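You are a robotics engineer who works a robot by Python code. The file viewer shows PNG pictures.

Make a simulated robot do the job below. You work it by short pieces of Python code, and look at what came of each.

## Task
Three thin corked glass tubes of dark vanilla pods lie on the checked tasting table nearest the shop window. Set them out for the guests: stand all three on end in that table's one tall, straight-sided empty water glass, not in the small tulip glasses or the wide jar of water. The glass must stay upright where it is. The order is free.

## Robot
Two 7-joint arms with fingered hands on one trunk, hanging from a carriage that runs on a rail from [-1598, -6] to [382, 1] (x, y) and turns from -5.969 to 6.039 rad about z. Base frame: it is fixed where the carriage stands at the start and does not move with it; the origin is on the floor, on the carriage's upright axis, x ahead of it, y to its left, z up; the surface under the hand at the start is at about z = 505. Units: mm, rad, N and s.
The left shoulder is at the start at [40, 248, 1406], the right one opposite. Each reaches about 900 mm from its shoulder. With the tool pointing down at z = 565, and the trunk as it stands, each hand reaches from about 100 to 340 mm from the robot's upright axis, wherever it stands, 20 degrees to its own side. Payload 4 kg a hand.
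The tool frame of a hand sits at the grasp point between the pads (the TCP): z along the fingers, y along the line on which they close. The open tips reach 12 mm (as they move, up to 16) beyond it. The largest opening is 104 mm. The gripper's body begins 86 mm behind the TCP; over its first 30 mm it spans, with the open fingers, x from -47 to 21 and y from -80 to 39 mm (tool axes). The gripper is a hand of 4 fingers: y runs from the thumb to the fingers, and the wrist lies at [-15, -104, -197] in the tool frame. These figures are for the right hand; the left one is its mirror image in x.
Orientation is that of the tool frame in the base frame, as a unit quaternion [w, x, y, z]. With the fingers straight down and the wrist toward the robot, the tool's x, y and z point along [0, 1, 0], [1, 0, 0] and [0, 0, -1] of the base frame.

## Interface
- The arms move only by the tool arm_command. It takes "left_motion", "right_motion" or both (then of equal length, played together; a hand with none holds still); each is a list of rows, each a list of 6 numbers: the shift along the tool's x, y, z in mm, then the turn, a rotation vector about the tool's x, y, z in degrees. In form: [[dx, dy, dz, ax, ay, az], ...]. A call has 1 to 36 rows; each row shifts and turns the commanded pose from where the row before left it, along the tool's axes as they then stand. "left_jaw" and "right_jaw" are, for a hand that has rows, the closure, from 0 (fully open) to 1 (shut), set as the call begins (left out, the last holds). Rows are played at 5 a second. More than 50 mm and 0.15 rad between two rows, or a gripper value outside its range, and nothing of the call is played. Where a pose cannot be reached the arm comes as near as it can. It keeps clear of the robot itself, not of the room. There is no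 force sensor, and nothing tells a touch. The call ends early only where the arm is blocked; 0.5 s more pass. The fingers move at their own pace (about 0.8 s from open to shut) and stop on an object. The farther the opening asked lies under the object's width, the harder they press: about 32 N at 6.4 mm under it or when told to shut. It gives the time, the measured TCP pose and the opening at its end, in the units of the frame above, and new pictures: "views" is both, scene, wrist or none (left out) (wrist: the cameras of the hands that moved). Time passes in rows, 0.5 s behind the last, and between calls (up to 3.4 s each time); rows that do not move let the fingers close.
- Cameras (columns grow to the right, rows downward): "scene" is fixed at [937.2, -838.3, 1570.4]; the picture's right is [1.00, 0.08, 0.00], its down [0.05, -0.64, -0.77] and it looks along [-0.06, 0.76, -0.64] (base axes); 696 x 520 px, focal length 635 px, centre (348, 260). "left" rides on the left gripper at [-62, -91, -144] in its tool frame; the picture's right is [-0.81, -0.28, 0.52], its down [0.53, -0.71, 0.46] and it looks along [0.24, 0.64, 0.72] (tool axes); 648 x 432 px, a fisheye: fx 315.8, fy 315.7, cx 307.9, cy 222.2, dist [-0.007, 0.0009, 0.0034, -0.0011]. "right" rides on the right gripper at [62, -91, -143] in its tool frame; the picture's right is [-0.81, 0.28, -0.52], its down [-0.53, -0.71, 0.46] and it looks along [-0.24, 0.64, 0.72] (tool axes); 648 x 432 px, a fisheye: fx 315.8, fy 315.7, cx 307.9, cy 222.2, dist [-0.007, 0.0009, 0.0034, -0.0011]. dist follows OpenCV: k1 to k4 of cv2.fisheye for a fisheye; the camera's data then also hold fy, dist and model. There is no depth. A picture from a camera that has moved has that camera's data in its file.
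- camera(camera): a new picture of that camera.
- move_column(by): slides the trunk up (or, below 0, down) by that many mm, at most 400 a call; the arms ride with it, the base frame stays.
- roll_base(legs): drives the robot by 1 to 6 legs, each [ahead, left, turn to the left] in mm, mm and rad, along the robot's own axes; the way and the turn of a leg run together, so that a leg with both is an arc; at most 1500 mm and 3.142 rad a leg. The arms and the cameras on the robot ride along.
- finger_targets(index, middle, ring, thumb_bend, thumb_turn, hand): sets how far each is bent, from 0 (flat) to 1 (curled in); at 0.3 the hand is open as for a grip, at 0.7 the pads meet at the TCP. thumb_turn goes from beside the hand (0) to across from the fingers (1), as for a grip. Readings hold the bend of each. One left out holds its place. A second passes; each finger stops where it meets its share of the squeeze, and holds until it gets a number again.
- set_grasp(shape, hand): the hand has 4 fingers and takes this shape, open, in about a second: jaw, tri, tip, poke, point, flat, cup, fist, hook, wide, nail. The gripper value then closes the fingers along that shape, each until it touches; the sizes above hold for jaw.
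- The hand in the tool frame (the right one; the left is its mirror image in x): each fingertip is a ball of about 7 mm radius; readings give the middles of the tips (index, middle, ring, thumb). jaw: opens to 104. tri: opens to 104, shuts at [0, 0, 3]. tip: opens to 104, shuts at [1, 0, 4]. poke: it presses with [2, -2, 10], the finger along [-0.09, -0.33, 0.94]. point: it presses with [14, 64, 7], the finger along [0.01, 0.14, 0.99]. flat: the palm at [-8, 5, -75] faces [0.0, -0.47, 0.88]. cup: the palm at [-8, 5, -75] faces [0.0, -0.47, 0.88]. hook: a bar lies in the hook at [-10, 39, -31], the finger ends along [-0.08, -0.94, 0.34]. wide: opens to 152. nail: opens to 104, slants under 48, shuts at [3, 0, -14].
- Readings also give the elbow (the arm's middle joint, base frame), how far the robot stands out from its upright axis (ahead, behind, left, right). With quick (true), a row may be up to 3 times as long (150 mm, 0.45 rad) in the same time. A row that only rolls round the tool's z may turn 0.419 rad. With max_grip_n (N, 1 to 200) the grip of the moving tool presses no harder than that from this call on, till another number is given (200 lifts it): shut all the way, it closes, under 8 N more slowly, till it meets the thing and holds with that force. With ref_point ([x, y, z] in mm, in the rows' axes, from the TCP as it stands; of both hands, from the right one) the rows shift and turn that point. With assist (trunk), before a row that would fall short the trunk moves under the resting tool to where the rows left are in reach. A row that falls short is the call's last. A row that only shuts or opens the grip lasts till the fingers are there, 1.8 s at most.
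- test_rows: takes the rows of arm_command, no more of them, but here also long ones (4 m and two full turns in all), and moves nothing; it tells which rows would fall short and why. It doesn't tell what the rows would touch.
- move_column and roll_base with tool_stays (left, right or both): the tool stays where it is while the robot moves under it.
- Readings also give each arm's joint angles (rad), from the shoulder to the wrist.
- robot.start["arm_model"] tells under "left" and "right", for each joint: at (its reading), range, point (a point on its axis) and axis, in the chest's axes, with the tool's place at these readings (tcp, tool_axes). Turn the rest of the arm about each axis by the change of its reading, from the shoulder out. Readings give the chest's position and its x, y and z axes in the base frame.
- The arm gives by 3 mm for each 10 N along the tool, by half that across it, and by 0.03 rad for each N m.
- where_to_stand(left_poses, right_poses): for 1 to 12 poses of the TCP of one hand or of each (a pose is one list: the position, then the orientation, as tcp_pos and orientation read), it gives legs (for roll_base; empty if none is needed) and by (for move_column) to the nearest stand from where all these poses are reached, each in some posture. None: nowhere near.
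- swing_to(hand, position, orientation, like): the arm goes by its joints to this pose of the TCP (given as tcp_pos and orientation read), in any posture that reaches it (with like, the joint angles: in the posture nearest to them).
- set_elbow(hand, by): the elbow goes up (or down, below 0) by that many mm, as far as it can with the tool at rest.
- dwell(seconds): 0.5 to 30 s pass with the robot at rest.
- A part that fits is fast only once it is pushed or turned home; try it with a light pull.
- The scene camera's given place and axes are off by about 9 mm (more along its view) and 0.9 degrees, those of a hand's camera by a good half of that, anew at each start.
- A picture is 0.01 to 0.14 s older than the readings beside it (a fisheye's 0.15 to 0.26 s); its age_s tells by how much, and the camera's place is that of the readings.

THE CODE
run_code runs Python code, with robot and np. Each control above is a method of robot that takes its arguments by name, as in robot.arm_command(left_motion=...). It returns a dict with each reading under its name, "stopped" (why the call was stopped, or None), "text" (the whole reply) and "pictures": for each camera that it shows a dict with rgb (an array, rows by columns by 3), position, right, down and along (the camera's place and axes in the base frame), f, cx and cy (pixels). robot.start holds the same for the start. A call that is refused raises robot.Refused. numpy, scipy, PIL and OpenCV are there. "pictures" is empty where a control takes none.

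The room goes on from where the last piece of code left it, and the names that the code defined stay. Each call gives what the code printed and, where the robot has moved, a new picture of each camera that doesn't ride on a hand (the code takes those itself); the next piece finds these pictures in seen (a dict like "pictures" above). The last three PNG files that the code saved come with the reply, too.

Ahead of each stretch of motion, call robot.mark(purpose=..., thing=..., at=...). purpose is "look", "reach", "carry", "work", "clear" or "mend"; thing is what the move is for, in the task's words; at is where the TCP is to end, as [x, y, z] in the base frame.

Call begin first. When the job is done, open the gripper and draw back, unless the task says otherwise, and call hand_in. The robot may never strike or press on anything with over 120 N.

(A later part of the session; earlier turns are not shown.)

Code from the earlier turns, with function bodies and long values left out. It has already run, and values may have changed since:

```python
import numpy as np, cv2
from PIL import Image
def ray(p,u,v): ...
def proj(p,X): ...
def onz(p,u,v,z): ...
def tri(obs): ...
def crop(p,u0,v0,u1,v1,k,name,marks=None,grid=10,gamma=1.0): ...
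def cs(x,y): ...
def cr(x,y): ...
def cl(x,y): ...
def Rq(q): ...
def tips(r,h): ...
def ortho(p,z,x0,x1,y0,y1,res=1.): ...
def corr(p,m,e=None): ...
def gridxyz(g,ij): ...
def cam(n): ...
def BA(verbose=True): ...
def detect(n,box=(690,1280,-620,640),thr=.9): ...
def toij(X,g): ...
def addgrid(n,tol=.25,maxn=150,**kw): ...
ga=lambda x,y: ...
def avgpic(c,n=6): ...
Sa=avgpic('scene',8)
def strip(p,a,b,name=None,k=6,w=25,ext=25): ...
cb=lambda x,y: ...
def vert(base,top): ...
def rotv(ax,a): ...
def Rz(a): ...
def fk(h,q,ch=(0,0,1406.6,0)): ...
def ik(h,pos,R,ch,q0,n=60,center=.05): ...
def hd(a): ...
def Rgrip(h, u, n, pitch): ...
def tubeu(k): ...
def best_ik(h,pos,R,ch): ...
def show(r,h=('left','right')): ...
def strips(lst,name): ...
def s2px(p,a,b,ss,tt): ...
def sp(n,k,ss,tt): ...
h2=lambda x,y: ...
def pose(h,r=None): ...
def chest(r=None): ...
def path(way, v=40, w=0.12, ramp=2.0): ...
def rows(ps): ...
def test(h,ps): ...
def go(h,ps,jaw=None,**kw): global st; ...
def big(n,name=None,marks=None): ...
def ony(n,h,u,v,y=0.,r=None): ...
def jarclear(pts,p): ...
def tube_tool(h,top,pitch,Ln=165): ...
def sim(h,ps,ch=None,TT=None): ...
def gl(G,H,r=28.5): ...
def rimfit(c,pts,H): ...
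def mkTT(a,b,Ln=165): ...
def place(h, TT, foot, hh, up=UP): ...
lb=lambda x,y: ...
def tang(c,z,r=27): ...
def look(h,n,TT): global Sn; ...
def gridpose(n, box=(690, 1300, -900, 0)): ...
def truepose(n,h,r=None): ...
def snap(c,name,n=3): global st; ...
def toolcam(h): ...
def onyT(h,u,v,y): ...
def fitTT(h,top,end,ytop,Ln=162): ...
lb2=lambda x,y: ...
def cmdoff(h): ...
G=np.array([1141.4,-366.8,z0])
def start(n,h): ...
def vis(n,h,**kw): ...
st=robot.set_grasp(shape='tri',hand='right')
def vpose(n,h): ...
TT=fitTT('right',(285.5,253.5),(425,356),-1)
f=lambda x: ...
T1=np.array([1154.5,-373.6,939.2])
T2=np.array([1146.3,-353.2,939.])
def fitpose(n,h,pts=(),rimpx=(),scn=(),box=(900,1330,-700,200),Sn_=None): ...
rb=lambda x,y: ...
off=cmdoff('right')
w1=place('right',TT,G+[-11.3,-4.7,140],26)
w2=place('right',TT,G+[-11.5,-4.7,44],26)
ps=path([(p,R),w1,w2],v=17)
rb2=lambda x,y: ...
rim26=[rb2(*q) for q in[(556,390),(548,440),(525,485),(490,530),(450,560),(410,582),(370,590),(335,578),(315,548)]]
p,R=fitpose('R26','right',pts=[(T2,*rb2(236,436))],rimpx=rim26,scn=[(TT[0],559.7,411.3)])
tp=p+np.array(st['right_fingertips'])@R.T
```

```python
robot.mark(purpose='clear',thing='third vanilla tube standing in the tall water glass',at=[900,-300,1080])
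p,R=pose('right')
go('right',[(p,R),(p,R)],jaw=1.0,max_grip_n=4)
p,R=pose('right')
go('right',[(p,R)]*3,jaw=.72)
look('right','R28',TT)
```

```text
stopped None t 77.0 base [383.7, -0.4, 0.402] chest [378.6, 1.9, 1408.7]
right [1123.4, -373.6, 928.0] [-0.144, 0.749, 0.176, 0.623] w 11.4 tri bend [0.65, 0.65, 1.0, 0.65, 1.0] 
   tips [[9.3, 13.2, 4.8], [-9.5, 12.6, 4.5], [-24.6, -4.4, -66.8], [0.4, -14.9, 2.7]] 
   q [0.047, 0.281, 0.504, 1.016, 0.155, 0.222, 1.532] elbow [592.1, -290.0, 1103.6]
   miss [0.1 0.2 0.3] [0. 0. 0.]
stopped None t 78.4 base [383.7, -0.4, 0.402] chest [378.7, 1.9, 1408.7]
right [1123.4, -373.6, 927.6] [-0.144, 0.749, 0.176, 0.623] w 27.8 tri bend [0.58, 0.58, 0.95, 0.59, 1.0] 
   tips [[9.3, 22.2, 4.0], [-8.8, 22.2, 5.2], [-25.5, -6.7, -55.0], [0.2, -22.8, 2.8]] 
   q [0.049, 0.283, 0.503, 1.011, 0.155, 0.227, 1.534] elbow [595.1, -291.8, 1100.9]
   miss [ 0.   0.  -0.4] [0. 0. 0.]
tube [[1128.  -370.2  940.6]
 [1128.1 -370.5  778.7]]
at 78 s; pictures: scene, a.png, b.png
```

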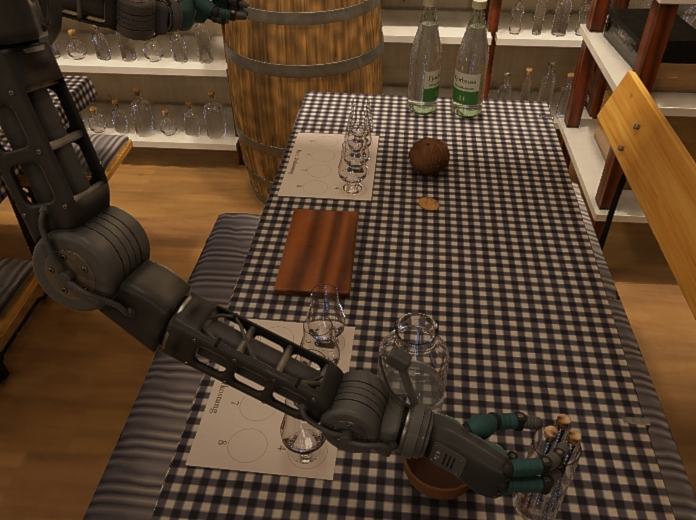

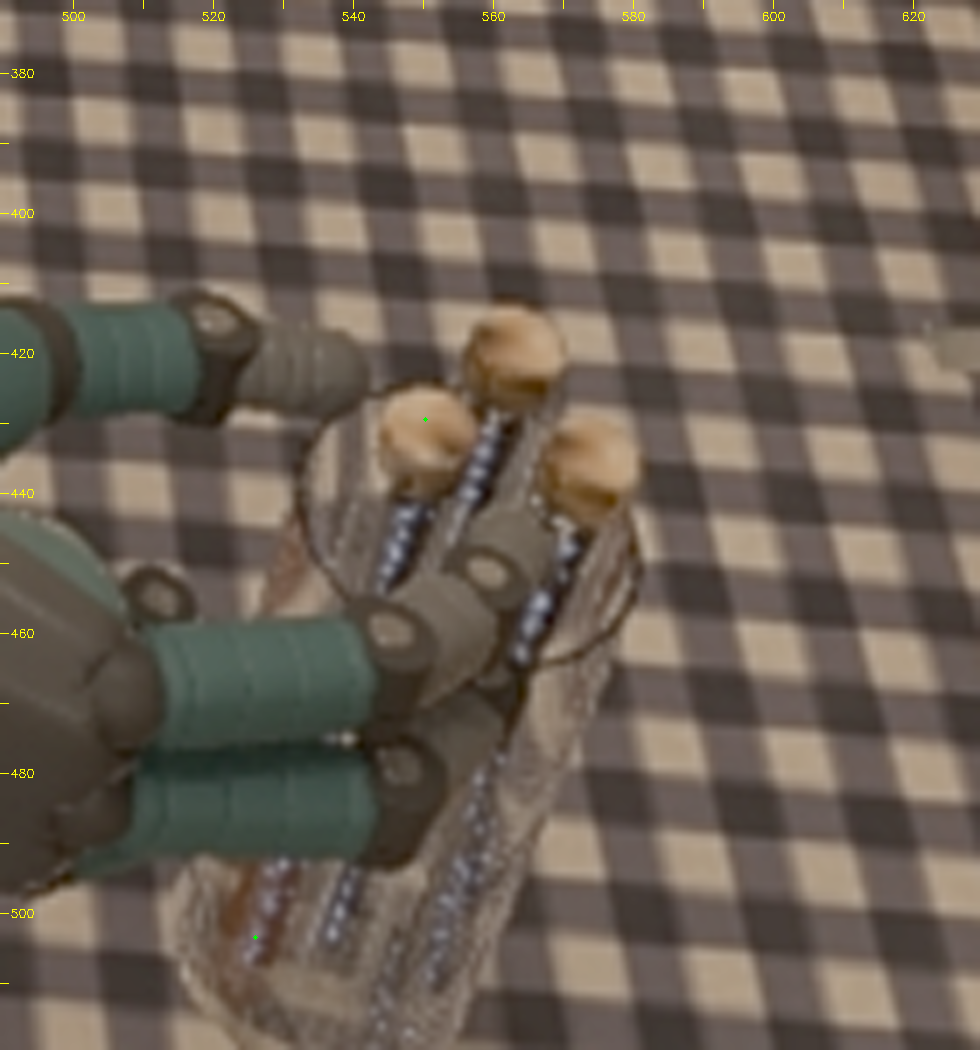

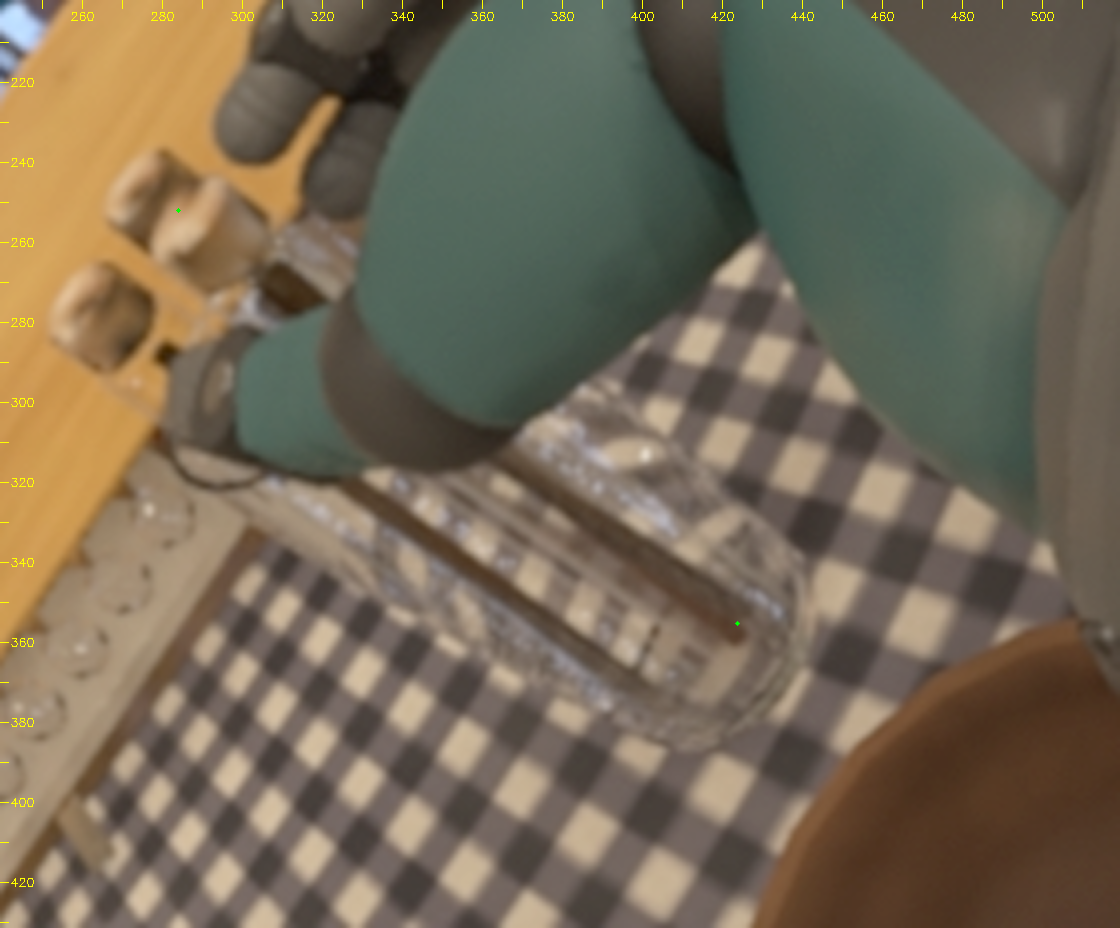

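```python
p,R=pose('right');b=-hd(26)
ps1=path([(p,R),(p+1.5*b+[0,0,14],R),(p+14*b+[0,0,48],R)],v=16,ramp=1.)
go('right',ps1)
p,R=pose('right')
ps=path([(p,R),(p+[-60,-5,70],R),(np.array([920,-340,1090.]),R)],v=40,ramp=1.5);test('right',ps)
go('right',ps,jaw=0.0,left_motion=[[0]*6]*(len(ps)-1),left_jaw=0.0);show(st,('left',))
Sf=avgpic('scene',6)
crop(Sf,490,390,620,520,7,'a.png',gamma=.6)
d=np.abs(Sf['rgb'].astype(int)-Sa['rgb'].astype(int)).max(2)
Image.fromarray(np.hstack([Sf['rgb'],np.repeat(np.clip(d*4,0,255).astype(np.uint8)[...,None],3,2)])).save('b.png')
snap('right','R29');big('R29')
```

```text
stopped None t 79.9 base [383.7, -0.4, 0.402] chest [378.7, 1.9, 1408.7]
right [1111.2, -379.7, 976.1] [-0.144, 0.749, 0.176, 0.623] w 27.2 tri bend [0.58, 0.58, 0.95, 0.59, 1.0] 
   tips [[9.3, 22.2, 4.0], [-8.8, 22.2, 5.2], [-25.5, -6.7, -55.0], [0.2, -22.8, 2.8]] 
   q [-0.058, 0.253, 0.548, 1.276, 0.176, 0.061, 1.529] elbow [561.1, -296.5, 1095.5]
   miss [0.4 0.  0.5] [-0. -0.  0.]
8 rows: every row is in reach
right fingertips at the last pose, as now bent (base frame): [[934.0, -358.0, 1098.0], [932.0, -359.0, 1080.0], [864.0, -361.0, 1075.0], [912.0, -319.0, 1089.0]]
stopped None t 81.9 base [383.7, -0.4, 0.402] chest [378.7, 2.1, 1408.8]
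right [918.8, -338.7, 1090.7] [-0.143, 0.749, 0.175, 0.622] w 98.7 tri bend [0.3, 0.3, 0.95, 0.33, 0.97] 
   tips [[9.2, 59.2, 3.1], [-7.9, 59.1, 4.4], [-25.5, -6.7, -55.0], [0.5, -60.1, 2.1]] 
   q [-0.644, -0.082, 0.621, 2.176, 0.007, -0.171, 1.752] elbow [349.1, -273.9, 1134.8]
   miss [-1.2  1.3  0.7] [-0.03  0.08 -0.14]
stopped None t 81.9 base [383.7, -0.4, 0.402] chest [378.7, 2.1, 1408.8]
left [589.3, 534.3, 1109.7] [0.626, -0.049, 0.778, 0.032] w 96.7 tri bend [0.31, 0.3, 0.95, 0.33, 0.97] 
   tips [[-8.7, 58.6, 3.3], [9.0, 59.1, 3.9], [25.2, -7.0, -55.5], [0.7, -59.2, 2.7]] 
   q [-0.948, 0.759, 0.18, 2.323, 2.168, 0.752, 0.044] elbow [70.4, 387.6, 1249.0]
at 86 s; pictures: scene, a.png, b.png, R29.png
```

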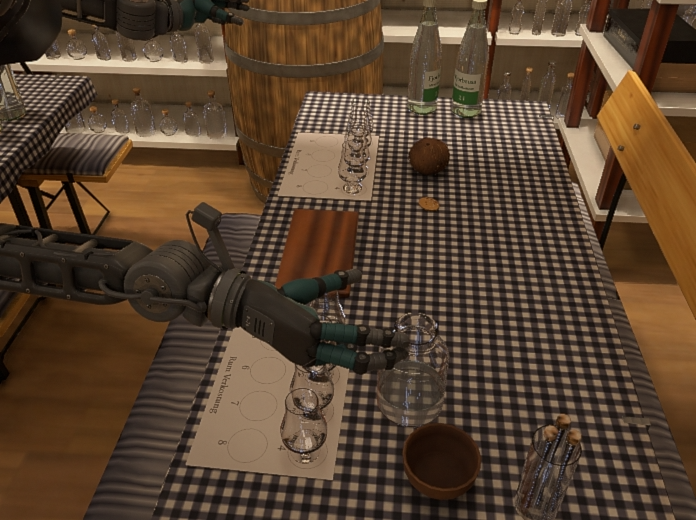

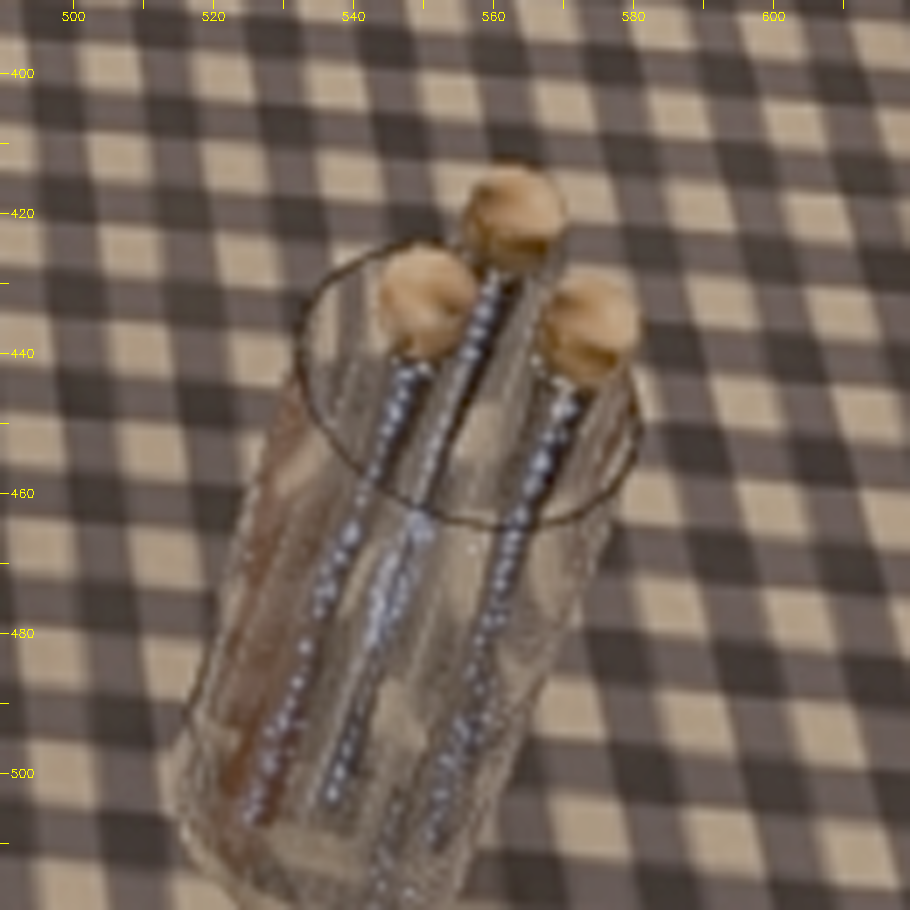

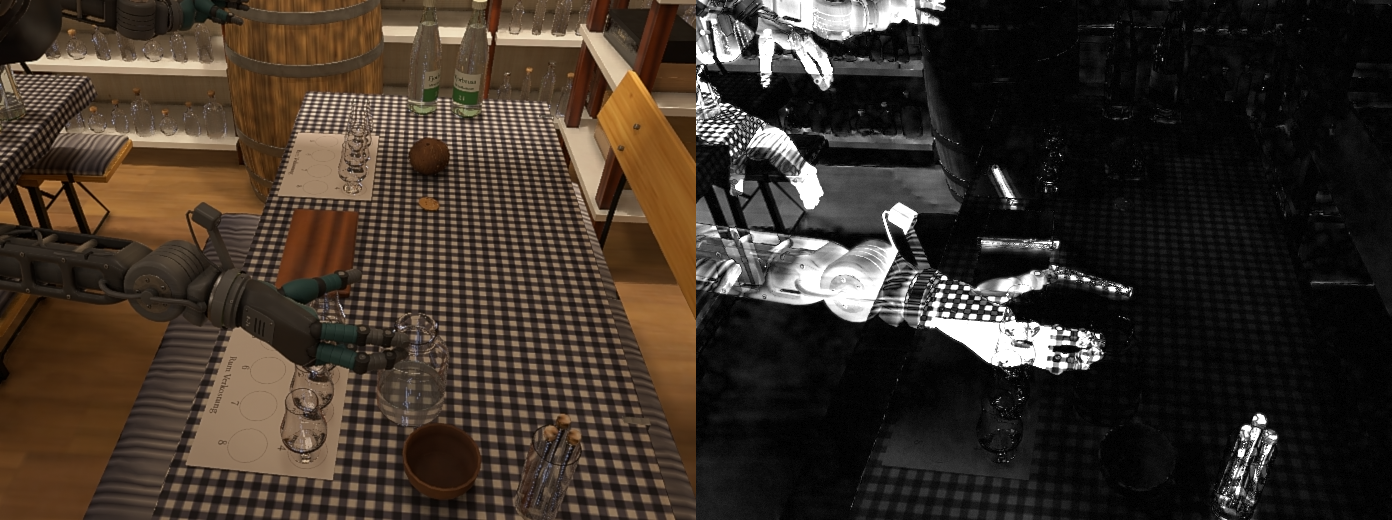

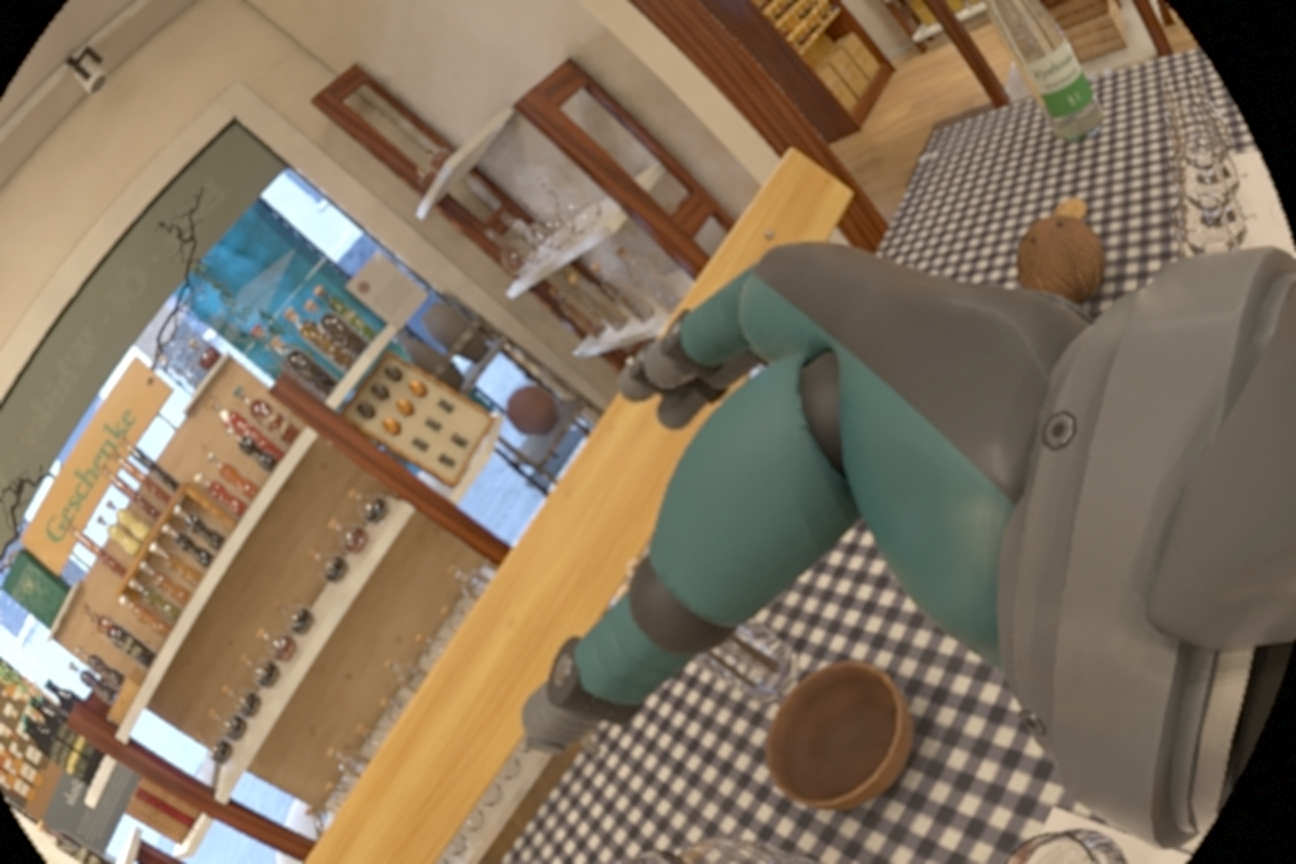

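Request:
hand_in()

```text
Handed in.
```

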